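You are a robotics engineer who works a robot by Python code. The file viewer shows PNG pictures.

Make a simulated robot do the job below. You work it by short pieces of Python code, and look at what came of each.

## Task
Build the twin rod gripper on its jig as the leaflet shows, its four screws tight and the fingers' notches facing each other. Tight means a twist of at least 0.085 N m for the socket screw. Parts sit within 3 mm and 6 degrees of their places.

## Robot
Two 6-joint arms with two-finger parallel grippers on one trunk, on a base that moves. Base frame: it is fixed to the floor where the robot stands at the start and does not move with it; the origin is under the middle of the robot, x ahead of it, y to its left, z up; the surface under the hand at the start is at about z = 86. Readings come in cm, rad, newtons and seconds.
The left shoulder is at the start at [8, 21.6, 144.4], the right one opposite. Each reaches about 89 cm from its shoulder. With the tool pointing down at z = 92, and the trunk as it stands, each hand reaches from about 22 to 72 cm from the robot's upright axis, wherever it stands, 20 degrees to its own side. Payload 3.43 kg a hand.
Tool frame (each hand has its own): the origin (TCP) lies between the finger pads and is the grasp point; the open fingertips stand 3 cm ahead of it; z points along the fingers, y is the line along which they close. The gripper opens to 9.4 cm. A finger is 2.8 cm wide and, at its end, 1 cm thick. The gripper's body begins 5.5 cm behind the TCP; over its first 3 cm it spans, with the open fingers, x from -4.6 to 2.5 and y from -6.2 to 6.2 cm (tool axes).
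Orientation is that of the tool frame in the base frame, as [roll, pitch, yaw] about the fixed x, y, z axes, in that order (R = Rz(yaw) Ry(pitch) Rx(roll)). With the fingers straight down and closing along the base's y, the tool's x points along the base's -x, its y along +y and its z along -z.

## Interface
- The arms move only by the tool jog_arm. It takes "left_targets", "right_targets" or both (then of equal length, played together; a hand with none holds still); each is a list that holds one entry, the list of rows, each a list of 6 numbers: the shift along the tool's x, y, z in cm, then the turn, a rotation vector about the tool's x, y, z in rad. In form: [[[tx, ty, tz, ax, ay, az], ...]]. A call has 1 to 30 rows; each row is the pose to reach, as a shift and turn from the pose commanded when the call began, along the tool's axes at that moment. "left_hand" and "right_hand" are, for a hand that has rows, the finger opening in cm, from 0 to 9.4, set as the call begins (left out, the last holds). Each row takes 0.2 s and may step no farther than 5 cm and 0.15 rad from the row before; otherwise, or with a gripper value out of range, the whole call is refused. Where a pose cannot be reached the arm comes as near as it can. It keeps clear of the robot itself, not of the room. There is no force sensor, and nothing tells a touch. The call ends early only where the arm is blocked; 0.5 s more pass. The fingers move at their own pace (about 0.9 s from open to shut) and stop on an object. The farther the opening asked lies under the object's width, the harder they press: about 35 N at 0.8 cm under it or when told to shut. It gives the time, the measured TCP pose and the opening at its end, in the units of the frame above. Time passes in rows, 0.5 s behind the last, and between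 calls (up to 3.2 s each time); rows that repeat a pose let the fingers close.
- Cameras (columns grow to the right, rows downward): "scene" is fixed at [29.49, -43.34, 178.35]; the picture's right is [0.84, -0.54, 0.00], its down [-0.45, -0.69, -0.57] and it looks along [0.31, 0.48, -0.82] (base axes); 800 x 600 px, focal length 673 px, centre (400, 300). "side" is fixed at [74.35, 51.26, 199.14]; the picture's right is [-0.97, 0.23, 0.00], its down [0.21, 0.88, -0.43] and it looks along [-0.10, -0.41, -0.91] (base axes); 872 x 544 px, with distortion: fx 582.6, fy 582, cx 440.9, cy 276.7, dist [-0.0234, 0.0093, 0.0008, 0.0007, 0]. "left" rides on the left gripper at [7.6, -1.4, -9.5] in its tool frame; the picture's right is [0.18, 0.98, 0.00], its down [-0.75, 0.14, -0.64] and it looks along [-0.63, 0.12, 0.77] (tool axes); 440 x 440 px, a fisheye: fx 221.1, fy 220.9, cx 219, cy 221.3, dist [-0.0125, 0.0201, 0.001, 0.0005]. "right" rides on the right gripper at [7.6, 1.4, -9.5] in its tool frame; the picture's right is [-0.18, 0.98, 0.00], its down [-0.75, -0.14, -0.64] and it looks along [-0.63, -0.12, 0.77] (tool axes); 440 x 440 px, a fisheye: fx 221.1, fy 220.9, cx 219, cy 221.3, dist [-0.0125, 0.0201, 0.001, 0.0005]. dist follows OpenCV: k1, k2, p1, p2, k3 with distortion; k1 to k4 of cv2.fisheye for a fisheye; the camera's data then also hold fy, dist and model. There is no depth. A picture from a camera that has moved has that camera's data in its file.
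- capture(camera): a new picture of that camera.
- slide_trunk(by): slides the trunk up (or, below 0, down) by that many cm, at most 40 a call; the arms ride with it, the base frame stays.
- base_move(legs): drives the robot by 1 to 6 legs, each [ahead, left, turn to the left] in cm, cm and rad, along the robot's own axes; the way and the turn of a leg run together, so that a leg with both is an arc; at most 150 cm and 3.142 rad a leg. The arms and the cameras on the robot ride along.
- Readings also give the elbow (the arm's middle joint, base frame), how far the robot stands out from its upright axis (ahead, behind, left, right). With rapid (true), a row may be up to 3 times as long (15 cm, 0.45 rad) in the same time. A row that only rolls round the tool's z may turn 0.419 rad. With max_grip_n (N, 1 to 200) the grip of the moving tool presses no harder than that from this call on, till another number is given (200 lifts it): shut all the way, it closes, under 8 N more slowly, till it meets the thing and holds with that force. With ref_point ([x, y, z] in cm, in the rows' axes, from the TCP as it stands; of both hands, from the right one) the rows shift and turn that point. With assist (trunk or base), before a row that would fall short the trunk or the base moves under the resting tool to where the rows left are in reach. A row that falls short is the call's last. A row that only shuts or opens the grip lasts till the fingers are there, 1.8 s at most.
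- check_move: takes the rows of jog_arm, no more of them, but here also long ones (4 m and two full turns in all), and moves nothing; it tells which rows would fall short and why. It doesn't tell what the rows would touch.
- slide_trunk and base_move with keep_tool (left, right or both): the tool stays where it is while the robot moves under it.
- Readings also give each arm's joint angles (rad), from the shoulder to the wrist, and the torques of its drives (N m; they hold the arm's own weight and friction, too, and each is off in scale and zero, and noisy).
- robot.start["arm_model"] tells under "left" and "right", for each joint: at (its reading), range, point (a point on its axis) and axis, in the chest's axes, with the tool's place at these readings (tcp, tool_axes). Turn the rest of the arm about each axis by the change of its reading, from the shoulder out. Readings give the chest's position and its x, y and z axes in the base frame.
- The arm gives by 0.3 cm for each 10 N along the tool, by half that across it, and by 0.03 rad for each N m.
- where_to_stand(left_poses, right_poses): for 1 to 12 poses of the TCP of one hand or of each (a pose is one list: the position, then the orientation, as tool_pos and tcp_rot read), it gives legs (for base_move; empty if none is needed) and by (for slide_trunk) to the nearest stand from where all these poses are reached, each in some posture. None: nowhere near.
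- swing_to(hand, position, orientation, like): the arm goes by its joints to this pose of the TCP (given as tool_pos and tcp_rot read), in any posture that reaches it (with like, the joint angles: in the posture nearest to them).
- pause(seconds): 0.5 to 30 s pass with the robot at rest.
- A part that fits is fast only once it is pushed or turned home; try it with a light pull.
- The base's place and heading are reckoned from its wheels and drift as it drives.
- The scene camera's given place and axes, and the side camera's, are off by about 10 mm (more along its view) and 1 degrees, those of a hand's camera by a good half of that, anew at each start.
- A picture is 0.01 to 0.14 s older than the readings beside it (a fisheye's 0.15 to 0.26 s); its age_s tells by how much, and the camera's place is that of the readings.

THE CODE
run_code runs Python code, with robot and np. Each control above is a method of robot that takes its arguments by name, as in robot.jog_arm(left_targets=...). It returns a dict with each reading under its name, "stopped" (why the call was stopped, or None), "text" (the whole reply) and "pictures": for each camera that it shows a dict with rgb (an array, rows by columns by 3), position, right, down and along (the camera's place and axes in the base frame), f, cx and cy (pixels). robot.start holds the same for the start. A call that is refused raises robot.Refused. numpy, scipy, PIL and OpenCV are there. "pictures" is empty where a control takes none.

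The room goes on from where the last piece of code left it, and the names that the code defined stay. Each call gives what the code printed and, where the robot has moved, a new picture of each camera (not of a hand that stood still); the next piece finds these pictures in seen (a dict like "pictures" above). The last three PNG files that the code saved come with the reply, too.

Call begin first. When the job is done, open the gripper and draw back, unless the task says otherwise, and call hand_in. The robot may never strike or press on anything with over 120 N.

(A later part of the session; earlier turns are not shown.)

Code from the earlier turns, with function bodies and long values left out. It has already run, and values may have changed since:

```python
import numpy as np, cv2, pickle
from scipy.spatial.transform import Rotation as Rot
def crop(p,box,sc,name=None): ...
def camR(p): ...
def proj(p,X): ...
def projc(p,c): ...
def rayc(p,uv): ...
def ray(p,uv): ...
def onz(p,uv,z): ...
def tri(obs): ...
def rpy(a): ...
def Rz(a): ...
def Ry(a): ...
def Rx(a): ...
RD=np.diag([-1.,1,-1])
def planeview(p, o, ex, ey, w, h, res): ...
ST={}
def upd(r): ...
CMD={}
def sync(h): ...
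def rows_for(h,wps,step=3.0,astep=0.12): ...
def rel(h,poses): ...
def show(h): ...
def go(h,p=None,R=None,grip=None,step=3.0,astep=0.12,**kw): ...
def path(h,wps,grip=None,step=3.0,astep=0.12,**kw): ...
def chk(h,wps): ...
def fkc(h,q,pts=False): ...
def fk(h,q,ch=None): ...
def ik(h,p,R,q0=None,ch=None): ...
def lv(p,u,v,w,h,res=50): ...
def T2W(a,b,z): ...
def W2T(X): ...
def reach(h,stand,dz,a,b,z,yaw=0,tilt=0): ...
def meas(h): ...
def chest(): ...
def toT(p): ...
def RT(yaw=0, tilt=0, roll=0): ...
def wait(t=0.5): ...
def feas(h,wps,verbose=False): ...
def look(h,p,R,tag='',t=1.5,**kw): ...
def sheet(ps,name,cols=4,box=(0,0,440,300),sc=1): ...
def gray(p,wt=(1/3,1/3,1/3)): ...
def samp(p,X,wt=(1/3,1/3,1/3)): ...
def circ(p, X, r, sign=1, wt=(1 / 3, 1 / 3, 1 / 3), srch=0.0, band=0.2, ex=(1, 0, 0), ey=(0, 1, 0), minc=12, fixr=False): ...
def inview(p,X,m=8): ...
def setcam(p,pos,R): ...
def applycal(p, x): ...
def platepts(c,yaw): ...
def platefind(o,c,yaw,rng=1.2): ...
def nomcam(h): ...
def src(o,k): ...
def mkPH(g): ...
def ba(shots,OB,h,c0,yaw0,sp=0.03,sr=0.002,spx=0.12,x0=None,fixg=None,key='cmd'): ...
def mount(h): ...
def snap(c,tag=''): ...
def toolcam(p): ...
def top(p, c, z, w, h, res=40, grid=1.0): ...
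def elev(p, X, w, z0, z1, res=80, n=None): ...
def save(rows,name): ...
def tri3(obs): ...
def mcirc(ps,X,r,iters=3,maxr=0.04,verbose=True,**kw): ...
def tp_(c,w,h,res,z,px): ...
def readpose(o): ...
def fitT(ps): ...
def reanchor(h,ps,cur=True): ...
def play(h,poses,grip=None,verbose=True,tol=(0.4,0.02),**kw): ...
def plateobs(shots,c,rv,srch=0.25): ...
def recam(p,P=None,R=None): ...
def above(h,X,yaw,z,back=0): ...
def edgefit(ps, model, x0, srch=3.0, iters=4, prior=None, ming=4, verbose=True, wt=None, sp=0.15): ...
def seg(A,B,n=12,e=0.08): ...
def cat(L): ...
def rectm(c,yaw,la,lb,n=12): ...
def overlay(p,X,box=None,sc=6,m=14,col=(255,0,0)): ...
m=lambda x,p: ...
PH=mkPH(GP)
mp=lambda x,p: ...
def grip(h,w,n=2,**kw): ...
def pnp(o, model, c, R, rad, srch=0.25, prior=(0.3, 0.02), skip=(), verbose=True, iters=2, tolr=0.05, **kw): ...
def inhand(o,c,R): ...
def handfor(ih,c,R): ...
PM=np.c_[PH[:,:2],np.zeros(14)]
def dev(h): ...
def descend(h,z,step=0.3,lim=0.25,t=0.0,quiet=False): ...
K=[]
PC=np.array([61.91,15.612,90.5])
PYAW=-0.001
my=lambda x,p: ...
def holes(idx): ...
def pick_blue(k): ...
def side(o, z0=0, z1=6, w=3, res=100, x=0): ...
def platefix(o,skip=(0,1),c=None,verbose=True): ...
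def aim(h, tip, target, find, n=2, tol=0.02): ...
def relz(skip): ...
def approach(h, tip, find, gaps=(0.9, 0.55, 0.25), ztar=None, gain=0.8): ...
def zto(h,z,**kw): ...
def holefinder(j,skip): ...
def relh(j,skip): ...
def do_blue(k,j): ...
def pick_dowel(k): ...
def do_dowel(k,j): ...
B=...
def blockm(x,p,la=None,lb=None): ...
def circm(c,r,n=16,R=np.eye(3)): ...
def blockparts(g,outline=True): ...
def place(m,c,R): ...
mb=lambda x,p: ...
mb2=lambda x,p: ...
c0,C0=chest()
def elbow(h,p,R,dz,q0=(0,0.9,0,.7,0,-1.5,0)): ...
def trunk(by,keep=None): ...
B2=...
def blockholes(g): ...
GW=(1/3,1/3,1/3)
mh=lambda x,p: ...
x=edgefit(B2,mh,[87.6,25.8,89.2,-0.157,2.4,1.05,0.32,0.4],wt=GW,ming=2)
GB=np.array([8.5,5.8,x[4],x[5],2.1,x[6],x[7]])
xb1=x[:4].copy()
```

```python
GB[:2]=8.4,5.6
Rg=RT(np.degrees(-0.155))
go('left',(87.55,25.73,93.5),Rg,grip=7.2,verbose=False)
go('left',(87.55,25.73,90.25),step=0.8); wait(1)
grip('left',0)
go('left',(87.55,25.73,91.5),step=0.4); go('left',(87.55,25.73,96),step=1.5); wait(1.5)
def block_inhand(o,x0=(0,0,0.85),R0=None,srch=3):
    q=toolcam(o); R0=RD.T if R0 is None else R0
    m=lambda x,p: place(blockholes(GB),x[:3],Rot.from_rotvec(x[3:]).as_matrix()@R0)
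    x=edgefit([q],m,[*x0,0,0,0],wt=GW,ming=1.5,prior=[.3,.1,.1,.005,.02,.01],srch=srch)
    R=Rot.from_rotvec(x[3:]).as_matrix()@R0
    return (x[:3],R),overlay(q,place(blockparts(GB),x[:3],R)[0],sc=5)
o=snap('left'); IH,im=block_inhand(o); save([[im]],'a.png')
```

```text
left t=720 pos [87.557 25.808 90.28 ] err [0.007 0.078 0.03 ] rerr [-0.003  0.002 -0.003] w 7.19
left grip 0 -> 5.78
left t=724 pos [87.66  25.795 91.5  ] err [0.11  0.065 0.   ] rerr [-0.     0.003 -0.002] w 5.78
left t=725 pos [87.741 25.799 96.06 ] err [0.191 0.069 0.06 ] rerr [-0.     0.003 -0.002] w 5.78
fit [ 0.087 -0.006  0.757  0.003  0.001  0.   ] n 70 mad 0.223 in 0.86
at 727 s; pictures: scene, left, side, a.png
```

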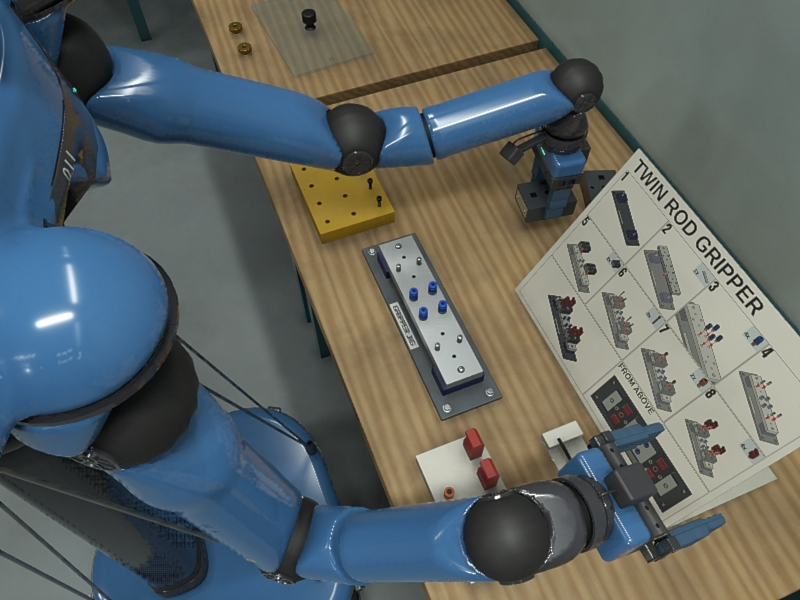

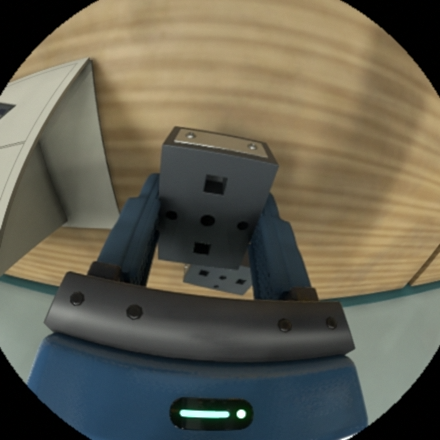

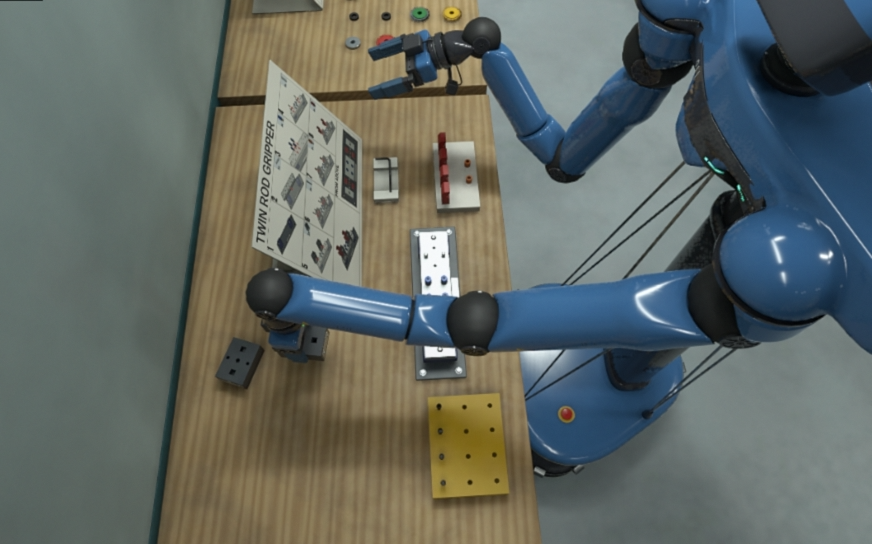

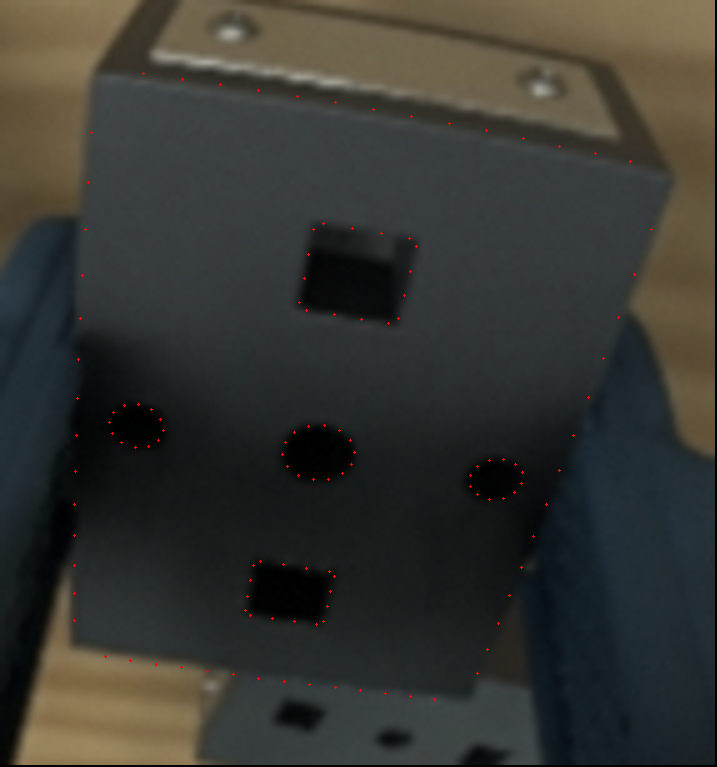

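```python
go('left',(86,28,97),verbose=False)
trunk(20)
wp=[(np.array((78,27,105.)),RT(-5)),(np.array((66,18,100.)),RT(0)),(np.array((62,7.8,99.)),RT(0))]
print(feas('left',wp,True)); path('left',wp,step=2.5); wait(1.5)
o=snap('left'); IH2,im=block_inhand(o,IH[0]); print(readpose(o)[0]-o['cp'])
save([[im,crop(o,(20,60,420,300),2.5)]],'a.png')
```

```text
None ['trunk travel left (down, up): [-83.4, 0.6]']
chest [ 16.913  15.174 150.07 ] 19.829999999999984
left t=733 pos [ 85.972  28.14  117.12 ] err [-0.028  0.14   0.12 ] rerr [-0.     0.003 -0.002] w 5.78
right t=733 pos [ 70.015 -25.025 129.88 ] err [ 0.015 -0.025 -0.12 ] rerr [-0.001  0.003 -0.001] w 9.42
feas 0.0 [-0.664  0.331  0.     1.434 -0.    -1.765  0.661]
True
left t=738 pos [61.968  7.881 98.92 ] err [-0.032  0.081 -0.08 ] rerr [ 0.002  0.002 -0.003] w 5.78
fit [ 0.051 -0.003  0.793 -0.    -0.003 -0.001] n 69 mad 0.22 in 0.83
[-0.135  0.099 -0.14 ]
at 739 s; pictures: scene, right, left, side, a.png
```

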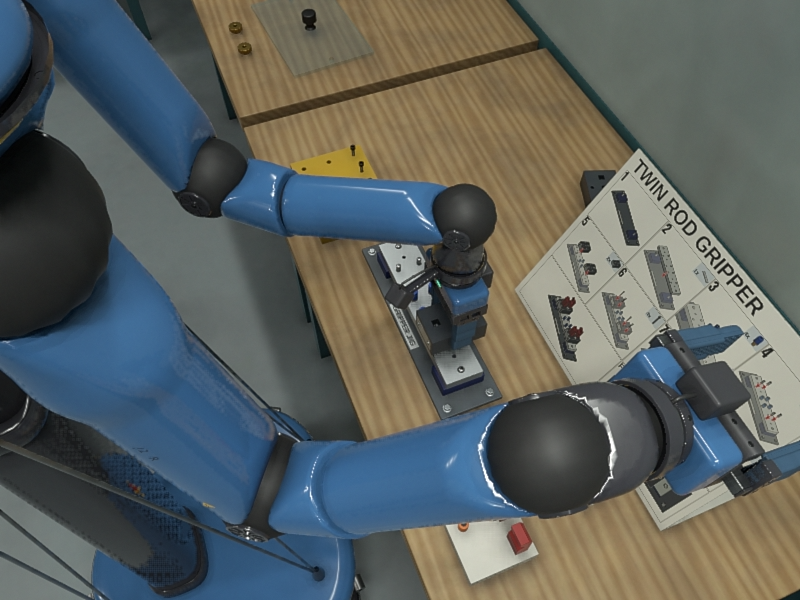

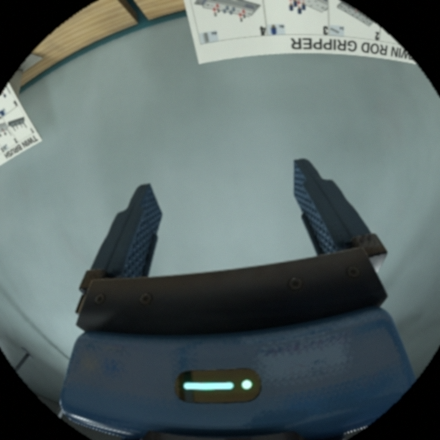

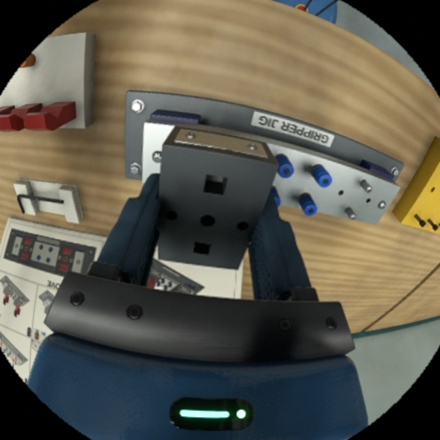

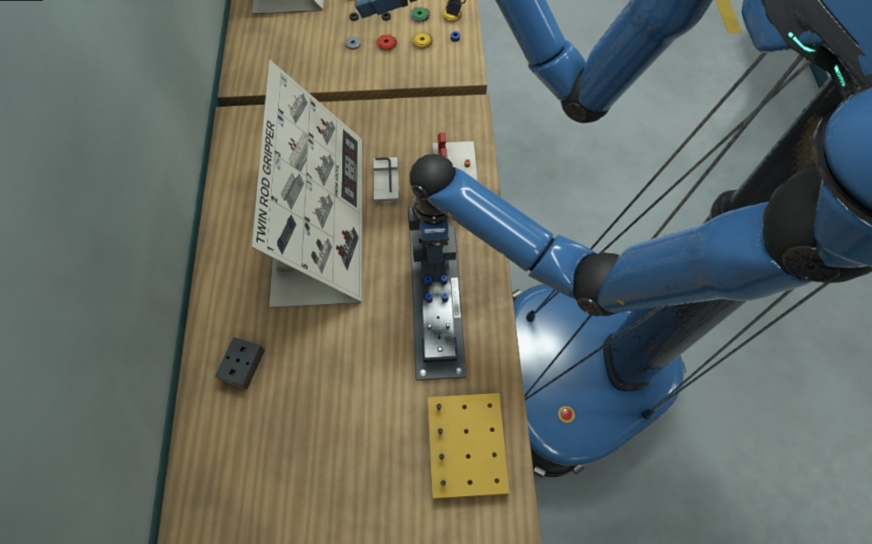

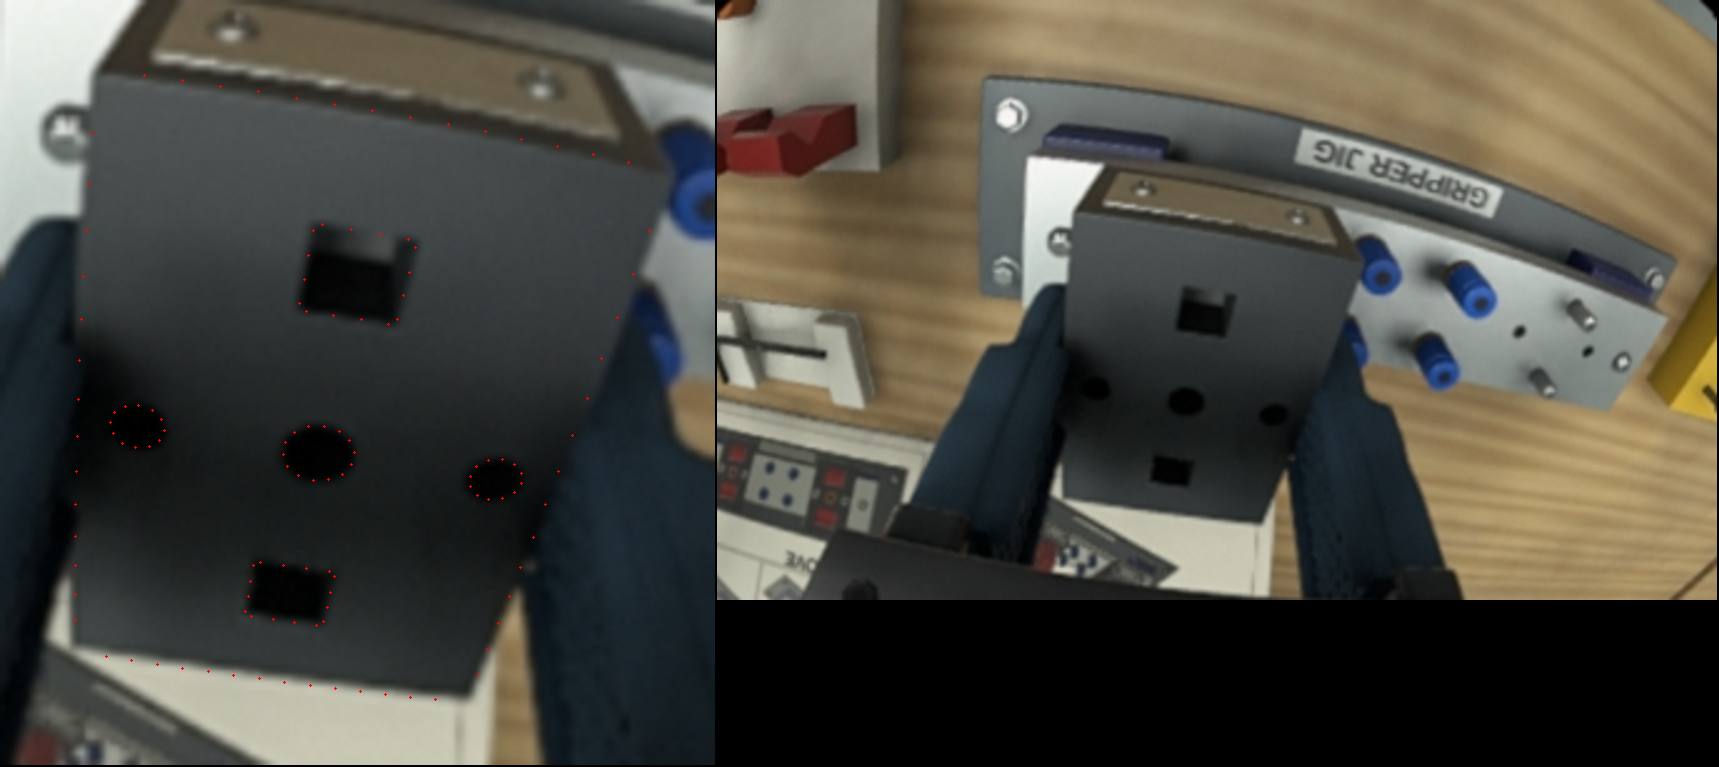

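```python
lib16=r'''
def boxmask(q,c,R,half,m=None,pad=3):
    g=np.linspace(-1,1,7); P=np.array([(a,b,d) for a in g for b in g for d in g if max(abs(a),abs(b),abs(d))==1])*half
    uv=proj(q,np.array(c)+P@R.T); m=np.zeros((440,440),np.uint8) if m is None else m
    hull=cv2.convexHull(uv.astype(np.float32)).astype(np.int32); cv2.fillConvexPoly(m,hull,1); cv2.polylines(m,[hull],True,1,2*pad); return m
def handmask(o,held=None):
    q=toolcam(o); w=o['w']/2; I=np.eye(3); m=None
    for s_ in(1,-1):
        m=boxmask(q,(0,s_*(w+.5),1.5),I,(1.4,.5,1.5),m); m=boxmask(q,(0,s_*(w+.7),-2.3),I,(1.4,.9,3.2),m)
    m=boxmask(q,(-1,0,-7),I,(3.5,6.4,1.9),m)
    if held is not None: m=boxmask(q,*held,m)
    o['mask']=m>0; return o
'''
open('lib16.py','w').write(lib16); exec(lib16)
KK=[]
for o in K:
    c,R=pnp(o,PM,PC,Rz(PYAW),PH[:,2],skip=(0,1),verbose=False,prior=(0.3,0.004))
    q=dict(handmask(o)); setcam(q,R.T@(o['position']-c),R.T@camR(o)); KK.append(q)   # cameras in the plate's frame
save([[top(KK[1],(0,0),-3.9,38,14,36)],[top(KK[3],(0,0),-3.9,38,14,36)]],'a.png')
xo=edgefit(KK,lambda x,p: rectm((x[0],x[1],x[2]),0,x[3],x[4],30),[0,0,0,5.8,27.4])
```

```text
fit [-0.002  0.008 -0.001  5.816 27.429] n 425 mad 0.086 in 0.97
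at 739 s; pictures: a.png
```

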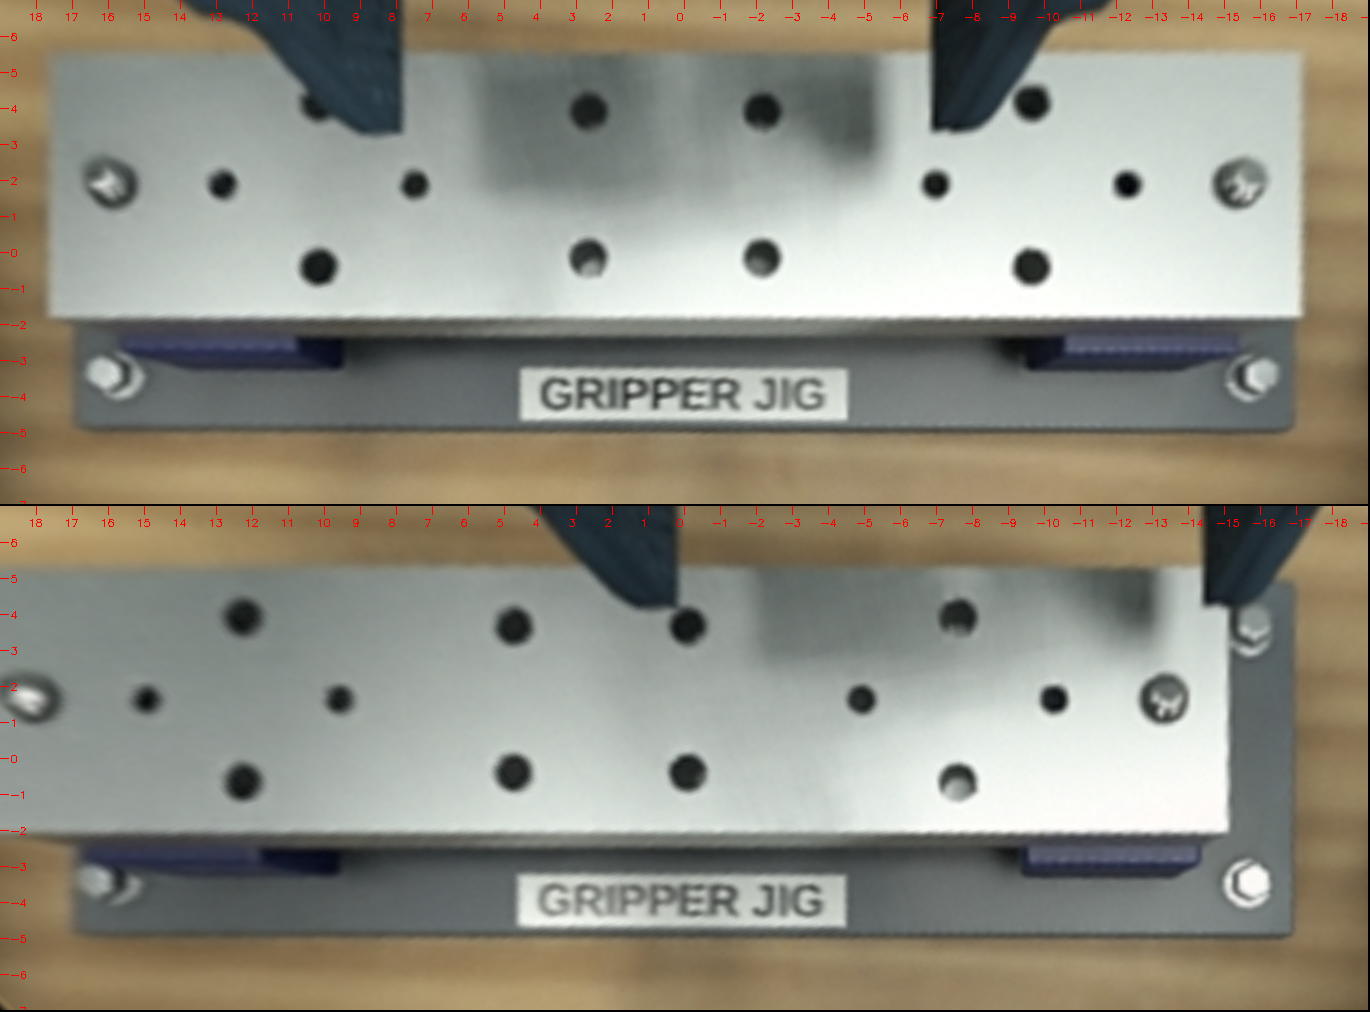

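```python
def withn(m,c,sg=1): 
    n=np.cross(m[1],[0,0,1.]); n*=np.sign(np.sum(n*(m[0]-np.array(c)),1))[:,None]; return m+(sg*n,)
xlab=edgefit(KK[1:4],lambda x,p: withn(rectm(x[:3],0,x[3],x[4],14),x[:3],-1),[-3.95,0,-3.9,1.42,9.05],wt=GW,srch=1.5)
BLOCKS=[]   # placed bodies (b offsets)
def asm_model(p,c,R):
    L=[withn(rectm((0,0,0),0,5.816,27.43,36),(0,0,0),-1),withn(rectm(xlab[:3],0,xlab[3],xlab[4],12),xlab[:3],-1)]
    for j in range(2,6): L.append(withn(circm(PM[j],PH[j,2],10),PM[j],1))
    for j in range(10,14): L.append(withn(circm(PM[j]+[0,0,2.03],0.267,10),PM[j],1))
    m=cat(L); cam=R.T@(p['position']-c); vis=np.ones(len(m[0]),bool)
    occ=[(PM[j]+[0,0,1],np.array([.7,.7,.95])) for j in range(10,14)]+[(np.array([0,b,1.6]),np.array([4.45,3.1,1.85])) for b in BLOCKS]+[(np.array([0,0,-.85]),np.array([3.05,13.8,.7]))]
    occ+=[(PM[j]+[0,0,.8],np.array([.5,.5,.7])) for j in range(6,10)]+ST.get('occ',[])
    for oc,hf in occ:
        d=cam-m[0]; t1=(oc-hf-m[0])/d; t2=(oc+hf-m[0])/d; lo=np.minimum(t1,t2).max(1); hi=np.maximum(t1,t2).min(1); vis&=~((hi>np.maximum(lo,0))&(lo<1))
    return tuple(k[vis] for k in m)
def locate(o,held=None,c0=None,verbose=False,zs=0.06):
    c0=np.array(PC if c0 is None else c0); handmask(o,held); m=asm_model(o,c0,Rz(PYAW))
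    f=lambda x,p: place(m,x[:3],Rot.from_rotvec(x[3:]).as_matrix())
    x=edgefit([o],f,[*c0,0,0,PYAW],wt=(0.15,0.25,0.6),ming=3,srch=3.5,prior=[.2,.2,zs,.0015,.0015,.003],verbose=verbose,sp=0.25)
    ST['lastm']=f(x,o)[0][ST['eobs'][0][1]]
    return x[:3],Rot.from_rotvec(x[3:]).as_matrix()
held=(np.array([0.07,0,2.4]),np.eye(3),np.array([4.4,2.9,1.65]))
c,R=locate(o,held,verbose=True)
IH=(np.array([0.07,-0.004,0.775]),RD.T.copy())
P,Rt=handfor(IH,c+R@[0,-7.8,0],Rz(PYAW)); print(P)
go('left',(P[0],P[1],97.0),Rt,step=1); wait(1.2); o=snap('left'); c,R=locate(o,held,verbose=True)
print('err',c+R@[0,-7.8,0]-(o['P']+o['R']@(IH[0]+[0,0,3.25])), Rot.from_matrix(R@(o['R']@IH[1]).T).as_rotvec())
save([[overlay(o,ST['lastm'],sc=4)]],'a.png')
```

```text
fit [-3.972  0.008 -3.763  1.433  9.028] n 168 mad 0.085 in 1.0
fit [61.877 15.605 90.654 -0.001  0.002 -0.001] n 84 mad 0.06 in 0.99
[61.937  7.809 91.433]
left t=741 pos [61.83   7.857 96.87 ] err [-0.108  0.049 -0.13 ] rerr [ 0.002  0.002 -0.002] w 5.78
fit [61.884 15.548 90.611  0.002  0.001  0.001] n 186 mad 0.119 in 0.9
err [ 0.062 -0.078 -2.372] [ 0.002 -0.     0.003]
at 742 s; pictures: scene, left, side, a.png
```

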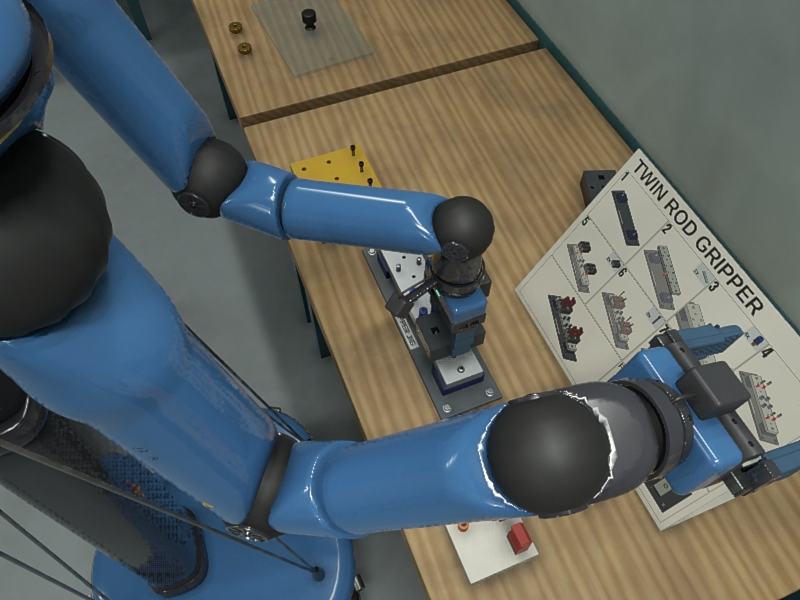

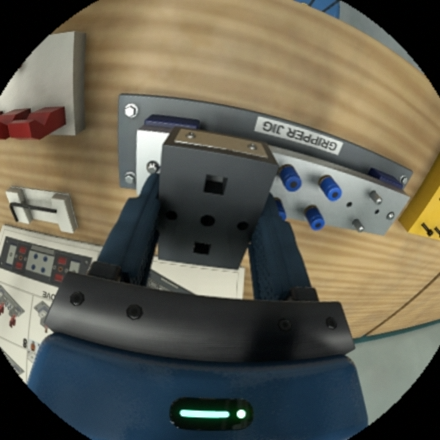

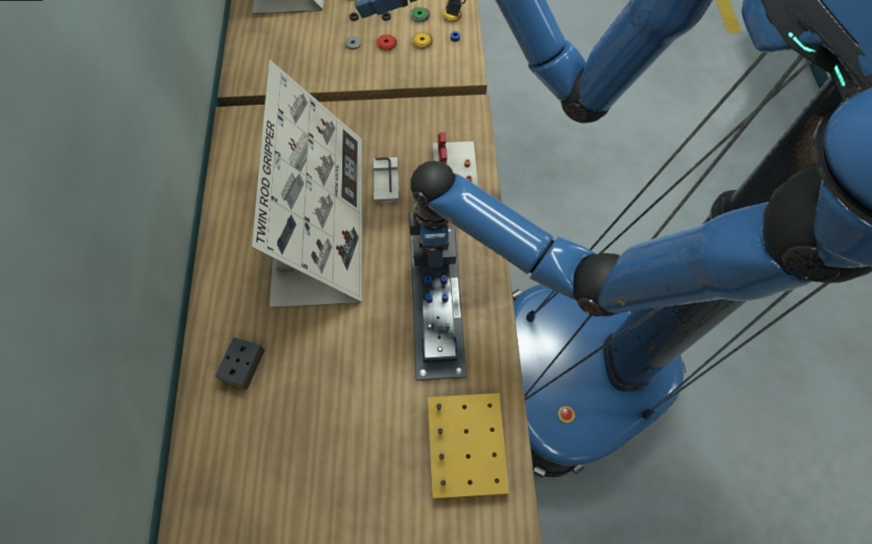

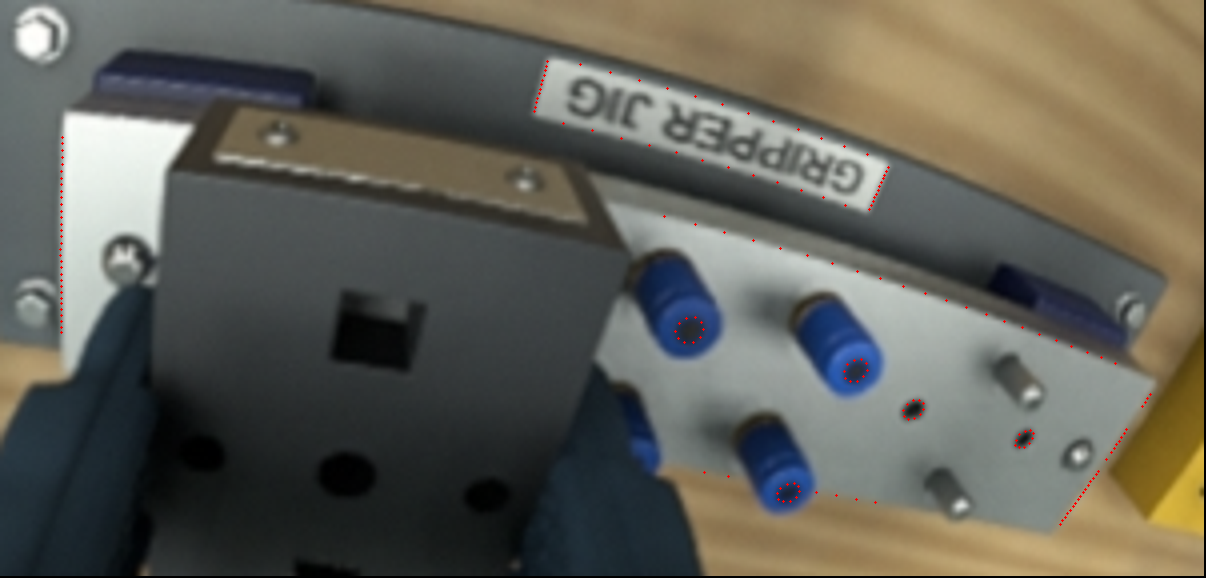

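```python
PC=np.array([61.88,15.6,90.6])
def bfind(b,held):
    def f(o):
        c,R=locate(o,held); return c+R@[0,b,0]
    return f
tip=IH[0]+[0,0,3.25]
go('left',CMD['left'][0]+[0.05,-0.06,-0.15],Rz(0.002)@CMD['left'][1],verbose=False)
approach('left',tip,bfind(-7.8,held),gaps=(1.95,1.65),ztar=90.6)
descend('left',94.45,0.2,0.28)
wait(.7); o=snap('left'); print(bfind(-7.8,held)(o)-(o['P']+o['R']@tip)); _,im=block_inhand(o,IH[0])
```

```text
aim [ 0.042 -0.014 -2.017]
 aim [-0.007  0.008 -1.712]
z 96.08 [-0.096  0.047 -0.042] [ 0.131  0.14  -0.439] [22.38 11.99  0.15]
z 95.88 [-0.03   0.075  0.002] [ 0.13   0.082 -0.415] [23.49 11.16  0.13]
z 95.67 [-0.1    0.071 -0.117] [ 0.131  0.133 -0.383] [22.98 11.92  0.11]
z 95.47 [-0.109  0.058  0.016] [ 0.11   0.091 -0.492] [21.99 12.16  0.15]
z 95.27 [-0.116  0.106 -0.028] [ 0.136  0.079 -0.472] [23.13 11.52  0.17]
z 95.07 [-0.102  0.113 -0.103] [ 0.202  0.095 -0.438] [22.85 11.66  0.15]
z 94.87 [-0.175  0.042  0.005] [ 0.082  0.217 -0.398] [23.17 11.55  0.37]
z 94.67 [-0.065  0.068  0.138] [ 0.049  0.233 -0.479] [21.    9.37  0.25]
z 94.47 [-0.063  0.064  0.339] [ 0.059  0.22  -0.475] [19.21  8.67  0.38]
held up at 94.81
[-0.002  0.018 -0.208]
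numpy/_core/fromnumeric.py:3860: RuntimeWarning: Mean of empty slice.
  return _methods._mean(a, axis=axis, dtype=dtype,
numpy/_core/_methods.py:144: RuntimeWarning: invalid value encountered in scalar divide
  ret = ret.dtype.type(ret / rcount)
<string>:30: RuntimeWarning: Mean of empty slice.
fit [ 0.07  -0.004  0.775  0.     0.     0.   ] n 0 mad nan in nan
at 752 s; pictures: scene, left, side
```

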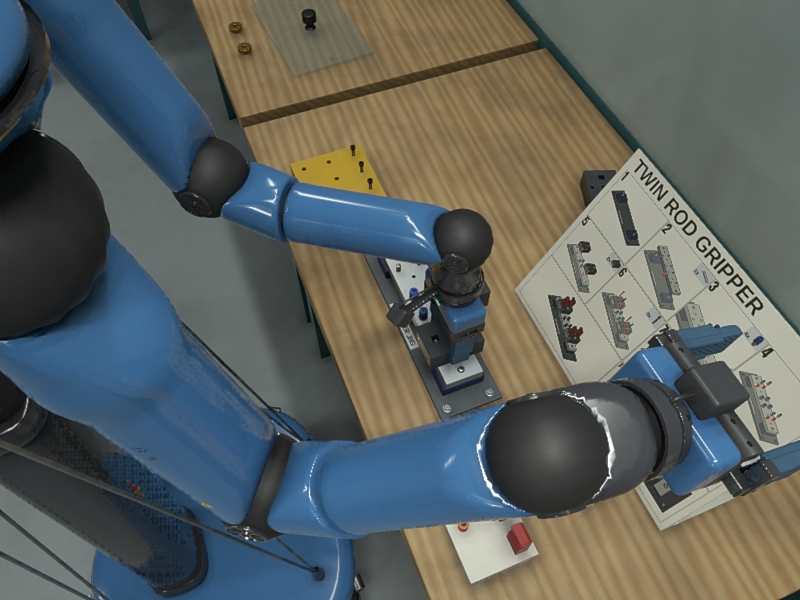

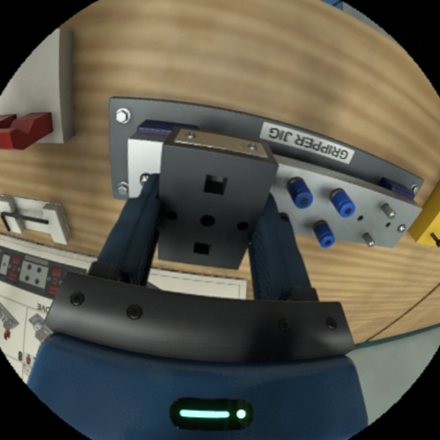

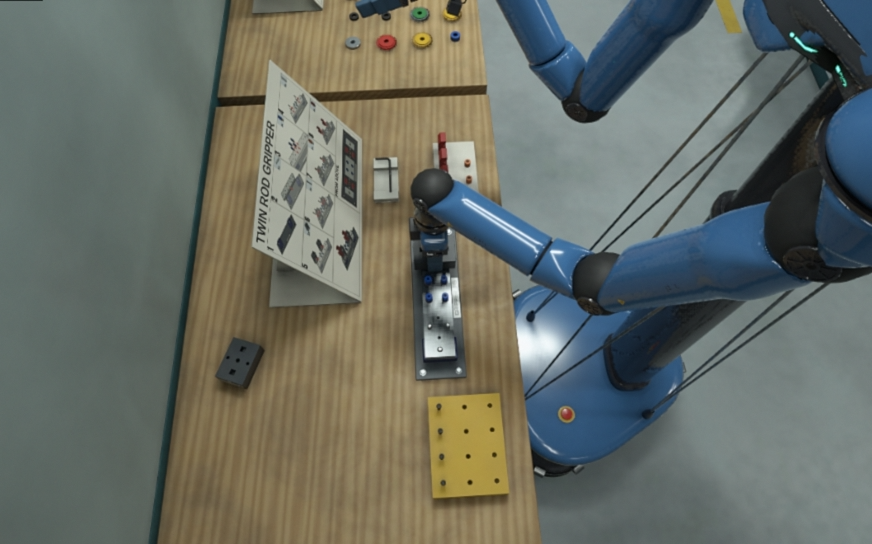

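```python
zto('left',94.2); wait(.7); o=snap('left'); print(bfind(-7.8,held)(o)-(o['P']+o['R']@tip))
zto('left',94.78); grip('left',6.7)
go('left',(*CMD['left'][0][:2],99),step=1,verbose=False)
BLOCKS.append(-7.8)
def blockfit(o,b,z=3.42,zs=0.03,verbose=True):
    c,R=locate(o)
    x=edgefit([o],lambda x,p: place(blockholes(GB),c+R@x[:3],R@Rz(x[3])),[0,b,z,0],wt=GW,ming=1.5,prior=[.3,.3,zs,.05],verbose=verbose)
    return x
a=look('left',np.array((64,8,99.)),RT(0),grip=9.4); blockfit(a,-7.8,zs=0.3)
b=look('left',np.array((62,12,100.)),RT(-90,20)); blockfit(b,-7.8,zs=0.3)
c,R=locate(b)
save([[elev(b,c+R@[0,-4.9,0],10,89,95,110,n=(0,-1,0))]],'a.png')
```

```text
[-0.011  0.044 -0.209]
left grip 6.7 -> 6.68
fit [ 0.071 -7.837  3.38   0.002] n 66 mad 0.176 in 0.89
fit [ 0.072 -7.842  3.347  0.006] n 70 mad 0.148 in 0.97
at 764 s; pictures: scene, left, side, a.png
```

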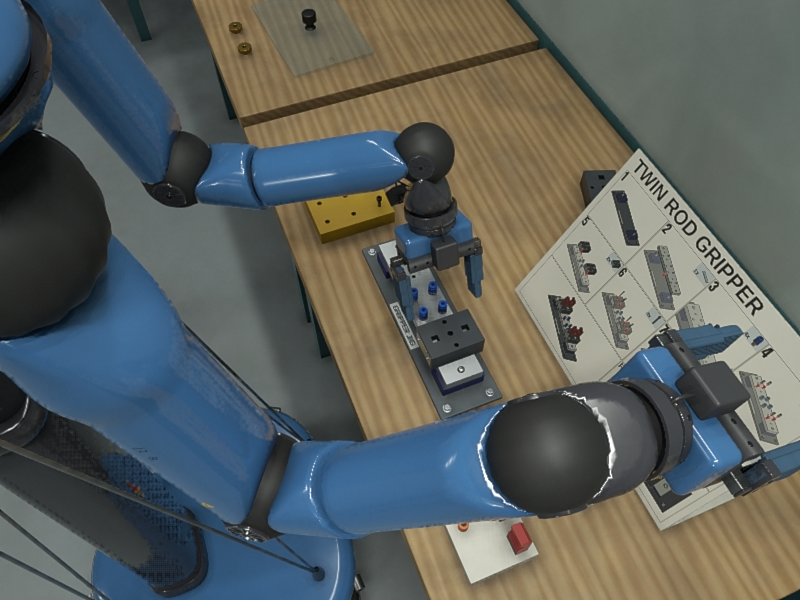

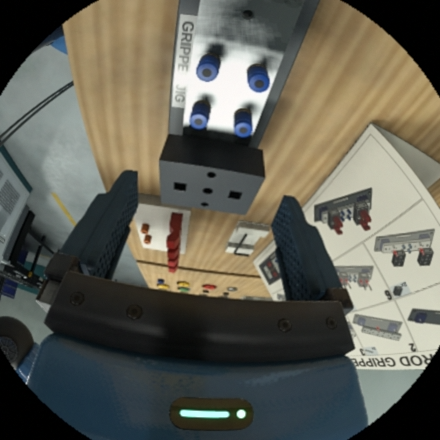

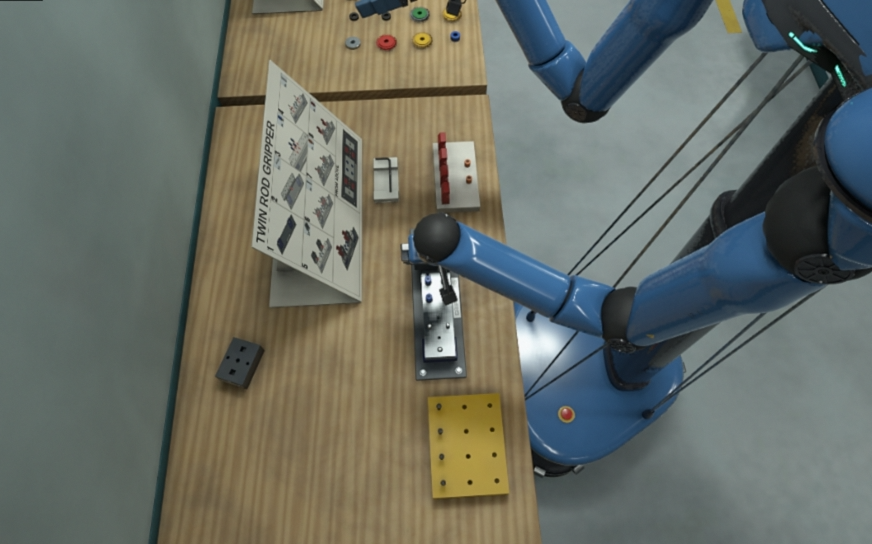

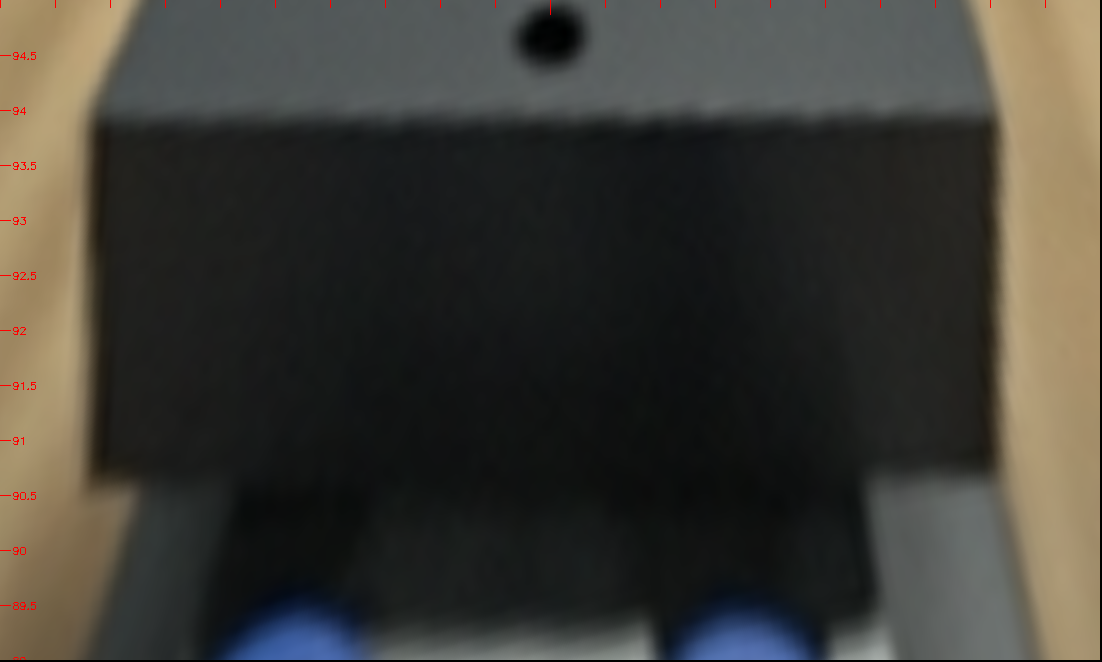

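```python
path('left',[(np.array((66,24,101.)),RT(-30,10)),(np.array((89,31,101.)),RT(0,30))])
trunk(-20,'left')
B3=[look('left',np.array(p,float),R,'blk') for p,R in [((99,29,101),RT(-10,25)),((99,28.5,98),RT(-20,30)),((97,29,95),RT(-20,40))]]
mh2=lambda x,p: place(blockholes(GB),x[:3],Rz(x[3]))
xb2=edgefit([b for b in B3 if b],mh2,[101.45,27.4,89.35,1.216],wt=GW,ming=1.5,srch=4)
for p in B3: edgefit([p],mh2,xb2,wt=GW,ming=1.5,prior=[1,1,.02,1]); print(readpose(p)[0]-p['cp'])
save([[overlay(p,place(blockparts(GB),xb2[:3],Rz(xb2[3]))[0],sc=4) for p in B3]],'a.png')
```

```text
left t=768 pos [ 88.995  31.063 100.95 ] err [-0.005  0.063 -0.05 ] rerr [-0.001 -0.     0.001] w 9.35
None ['trunk travel left (down, up): [-63.4, 20.6]']
chest [ 16.82   15.066 130.36 ] -19.75999999999999
left t=774 pos [ 88.878  30.972 100.98 ] err [-0.122 -0.028 -0.02 ] rerr [ 0.001 -0.     0.002] w 9.35
right t=774 pos [ 69.986 -25.03  110.11 ] err [-0.014 -0.03   0.11 ] rerr [ 0.     0.001 -0.003] w 9.42
fit [101.337  27.316  89.362   1.217] n 210 mad 0.201 in 0.94
fit [101.378  27.3    89.332   1.219] n 70 mad 0.148 in 0.97
[-0.134  0.122  0.019]
fit [101.35   27.315  89.316   1.216] n 70 mad 0.166 in 0.93
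[-0.033  0.127 -0.082]
fit [101.338  27.315  89.37    1.215] n 70 mad 0.141 in 0.99
[-0.123  0.043 -0.003]
at 781 s; pictures: scene, right, left, side, a.png
```

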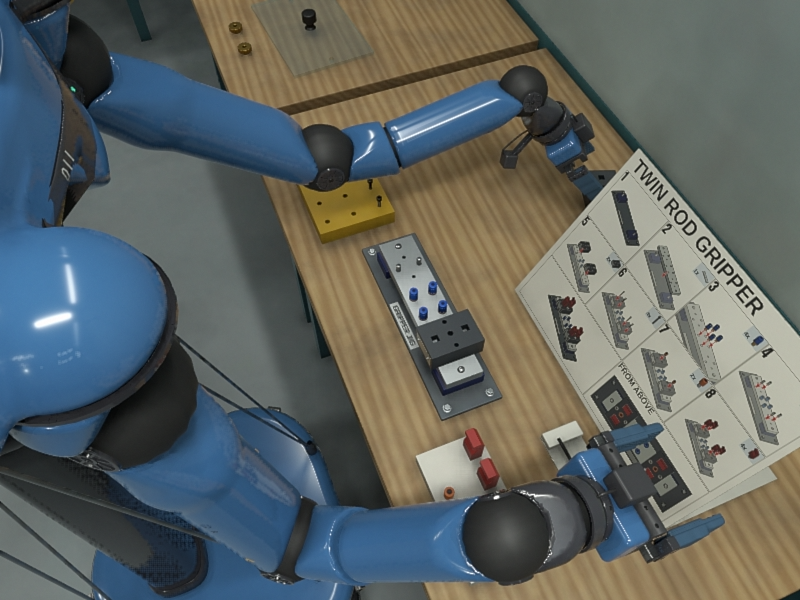

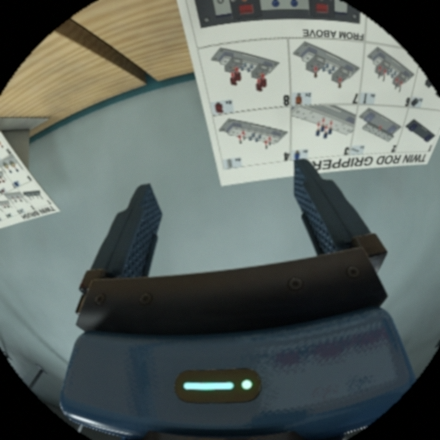

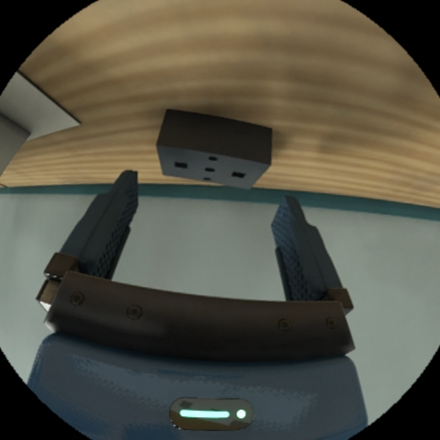

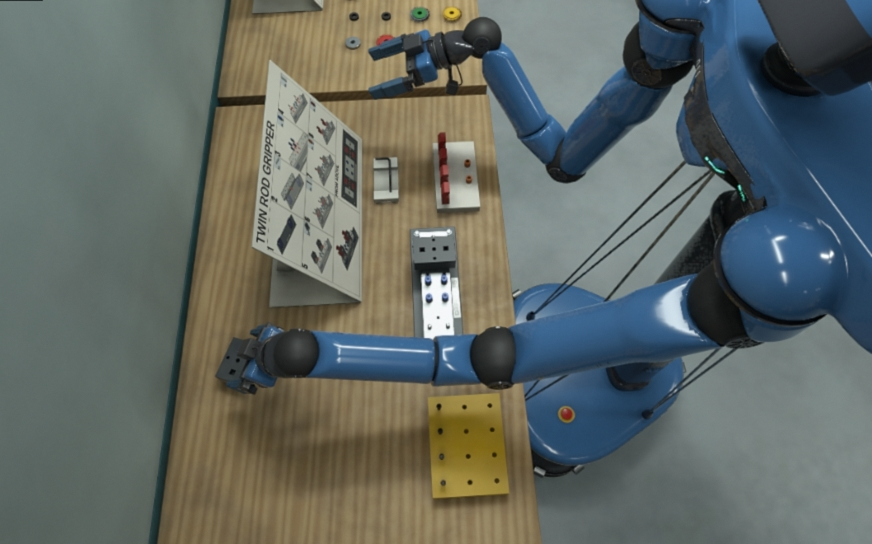

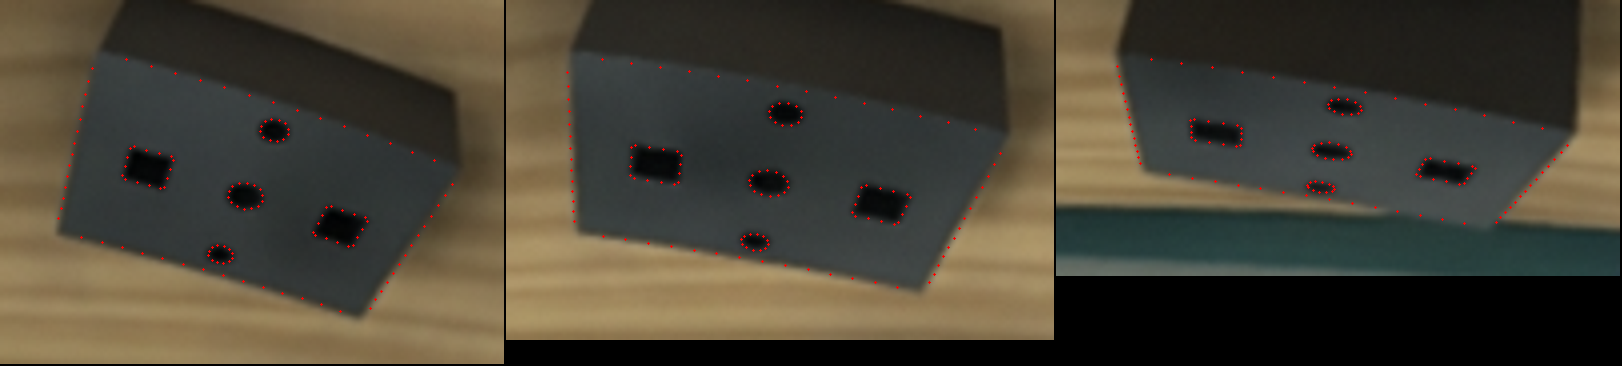

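```python
yw=np.degrees(1.217)-90; u=Rz(np.radians(yw))[:,0]; Pg=np.array([101.34,27.32,0])-1.3*u; Rg=RT(yw,40)
print(Pg,feas('left',[(np.array([Pg[0],Pg[1],95]),Rg),(np.array([Pg[0],Pg[1],89.75]),Rg)],True))
go('left',(Pg[0],Pg[1],95),Rg,grip=9.4,step=1.5); go('left',(Pg[0],Pg[1],93.2),step=1); wait(1); o=snap('left')
x=edgefit([o],mh2,xb2,wt=GW,ming=1.5,prior=[.3,.3,.05,.01]); print(o['R'].T@(x[:3]-o['P']))
descend('left',89.75,0.45,0.3)
```

```text
feas 0.0 [-0.071  0.983  0.     0.454  0.262 -0.776 -0.41 ]
[100.121  27.77    0.   ] True
left t=782 pos [100.055  27.888  94.88 ] err [-0.065  0.117 -0.12 ] rerr [-0.002  0.004  0.001] w 9.35
left t=783 pos [100.053  27.958  93.26 ] err [-0.068  0.188  0.06 ] rerr [-0.002  0.004  0.001] w 9.35
fit [101.331  27.325  89.357   1.216] n 70 mad 0.153 in 0.94
[ 1.443 -0.042  3.801]
z 92.75 [0.111 0.081 0.047] [-0.092  0.392  0.082] [32.39 11.02  0.72]
z 92.30 [-0.078  0.173 -0.015] [-0.142  0.379  0.075] [31.92 10.83  0.69]
z 91.85 [-0.018  0.119  0.004] [-0.259  0.322  0.068] [30.6  11.18  0.68]
z 91.40 [0.018 0.205 0.003] [-0.138  0.353  0.121] [32.51 10.85  0.75]
z 90.95 [-0.076  0.086 -0.001] [-0.196  0.404 -0.02 ] [32.17 11.33  0.72]
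z 90.50 [-0.116  0.174 -0.046] [-0.153  0.308  0.058] [31.38 10.39  0.56]
z 90.05 [-0.012  0.017 -0.107] [-0.237  0.464  0.048] [32.35 10.83  0.72]
z 89.75 [-0.055  0.053 -0.003] [-0.164  0.372 -0.031] [32.04 10.82  0.71]
at 790 s; pictures: scene, left, side
```

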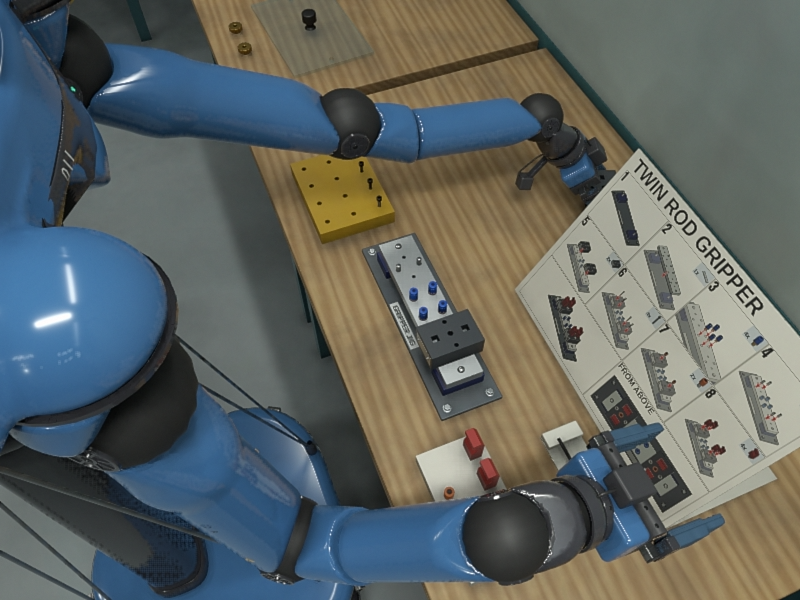

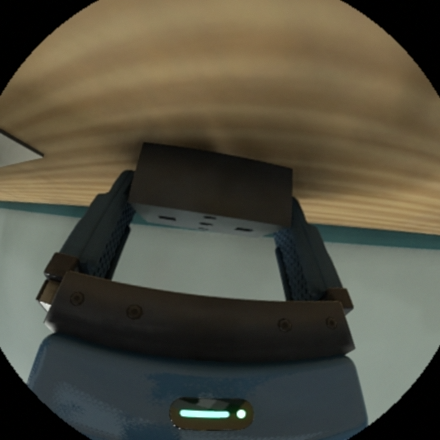

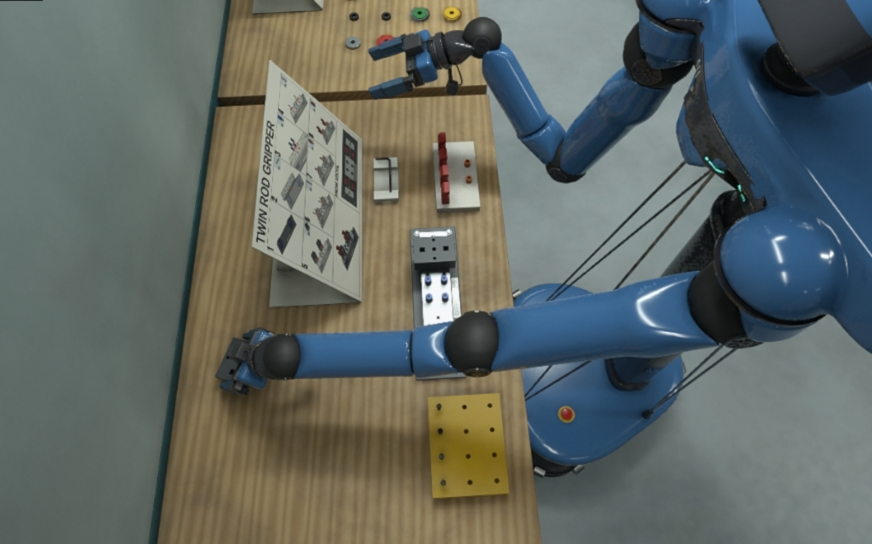

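```python
print(elbow('left',(87,35,89.75),Rg,-20),'\n',elbow('left',(87,35,92),Rg,-20),'\n',elbow('left',(87,35,96),Rg,-20),'\n',elbow('left',(88.2,34.5,90.2),RT(70),-20))
grip('left',0)
go('left',(Pg[0],Pg[1],91.2),step=0.4); wait(0.5); o=snap('left')
save([[crop(o,(90,110,350,280),4)]],'a.png')
```

```text
e 0.00 q [ 0.438  1.449 -1.245] elbow [43.4 37.7 99.1] wrist [ 74.6  39.6 105.5] 
 e 0.00 q [ 0.453  1.497 -1.306] elbow [43.8 37.7 99.3] wrist [ 74.6  39.6 107.7] 
 e 0.00 q [ 0.489  1.57  -1.411] elbow [ 44.9  37.8 100. ] wrist [ 74.6  39.6 111.7] 
 e 0.00 q [ 0.951  0.686 -1.638] elbow [ 56.3  35.6 112.3] wrist [ 88.2  34.5 110.7]
left grip 0 -> 8.85
left t=793 pos [100.093  27.844  91.24 ] err [-0.027  0.073  0.04 ] rerr [-0.001  0.006 -0.   ] w 8.85
at 793 s; pictures: scene, left, side, a.png
```

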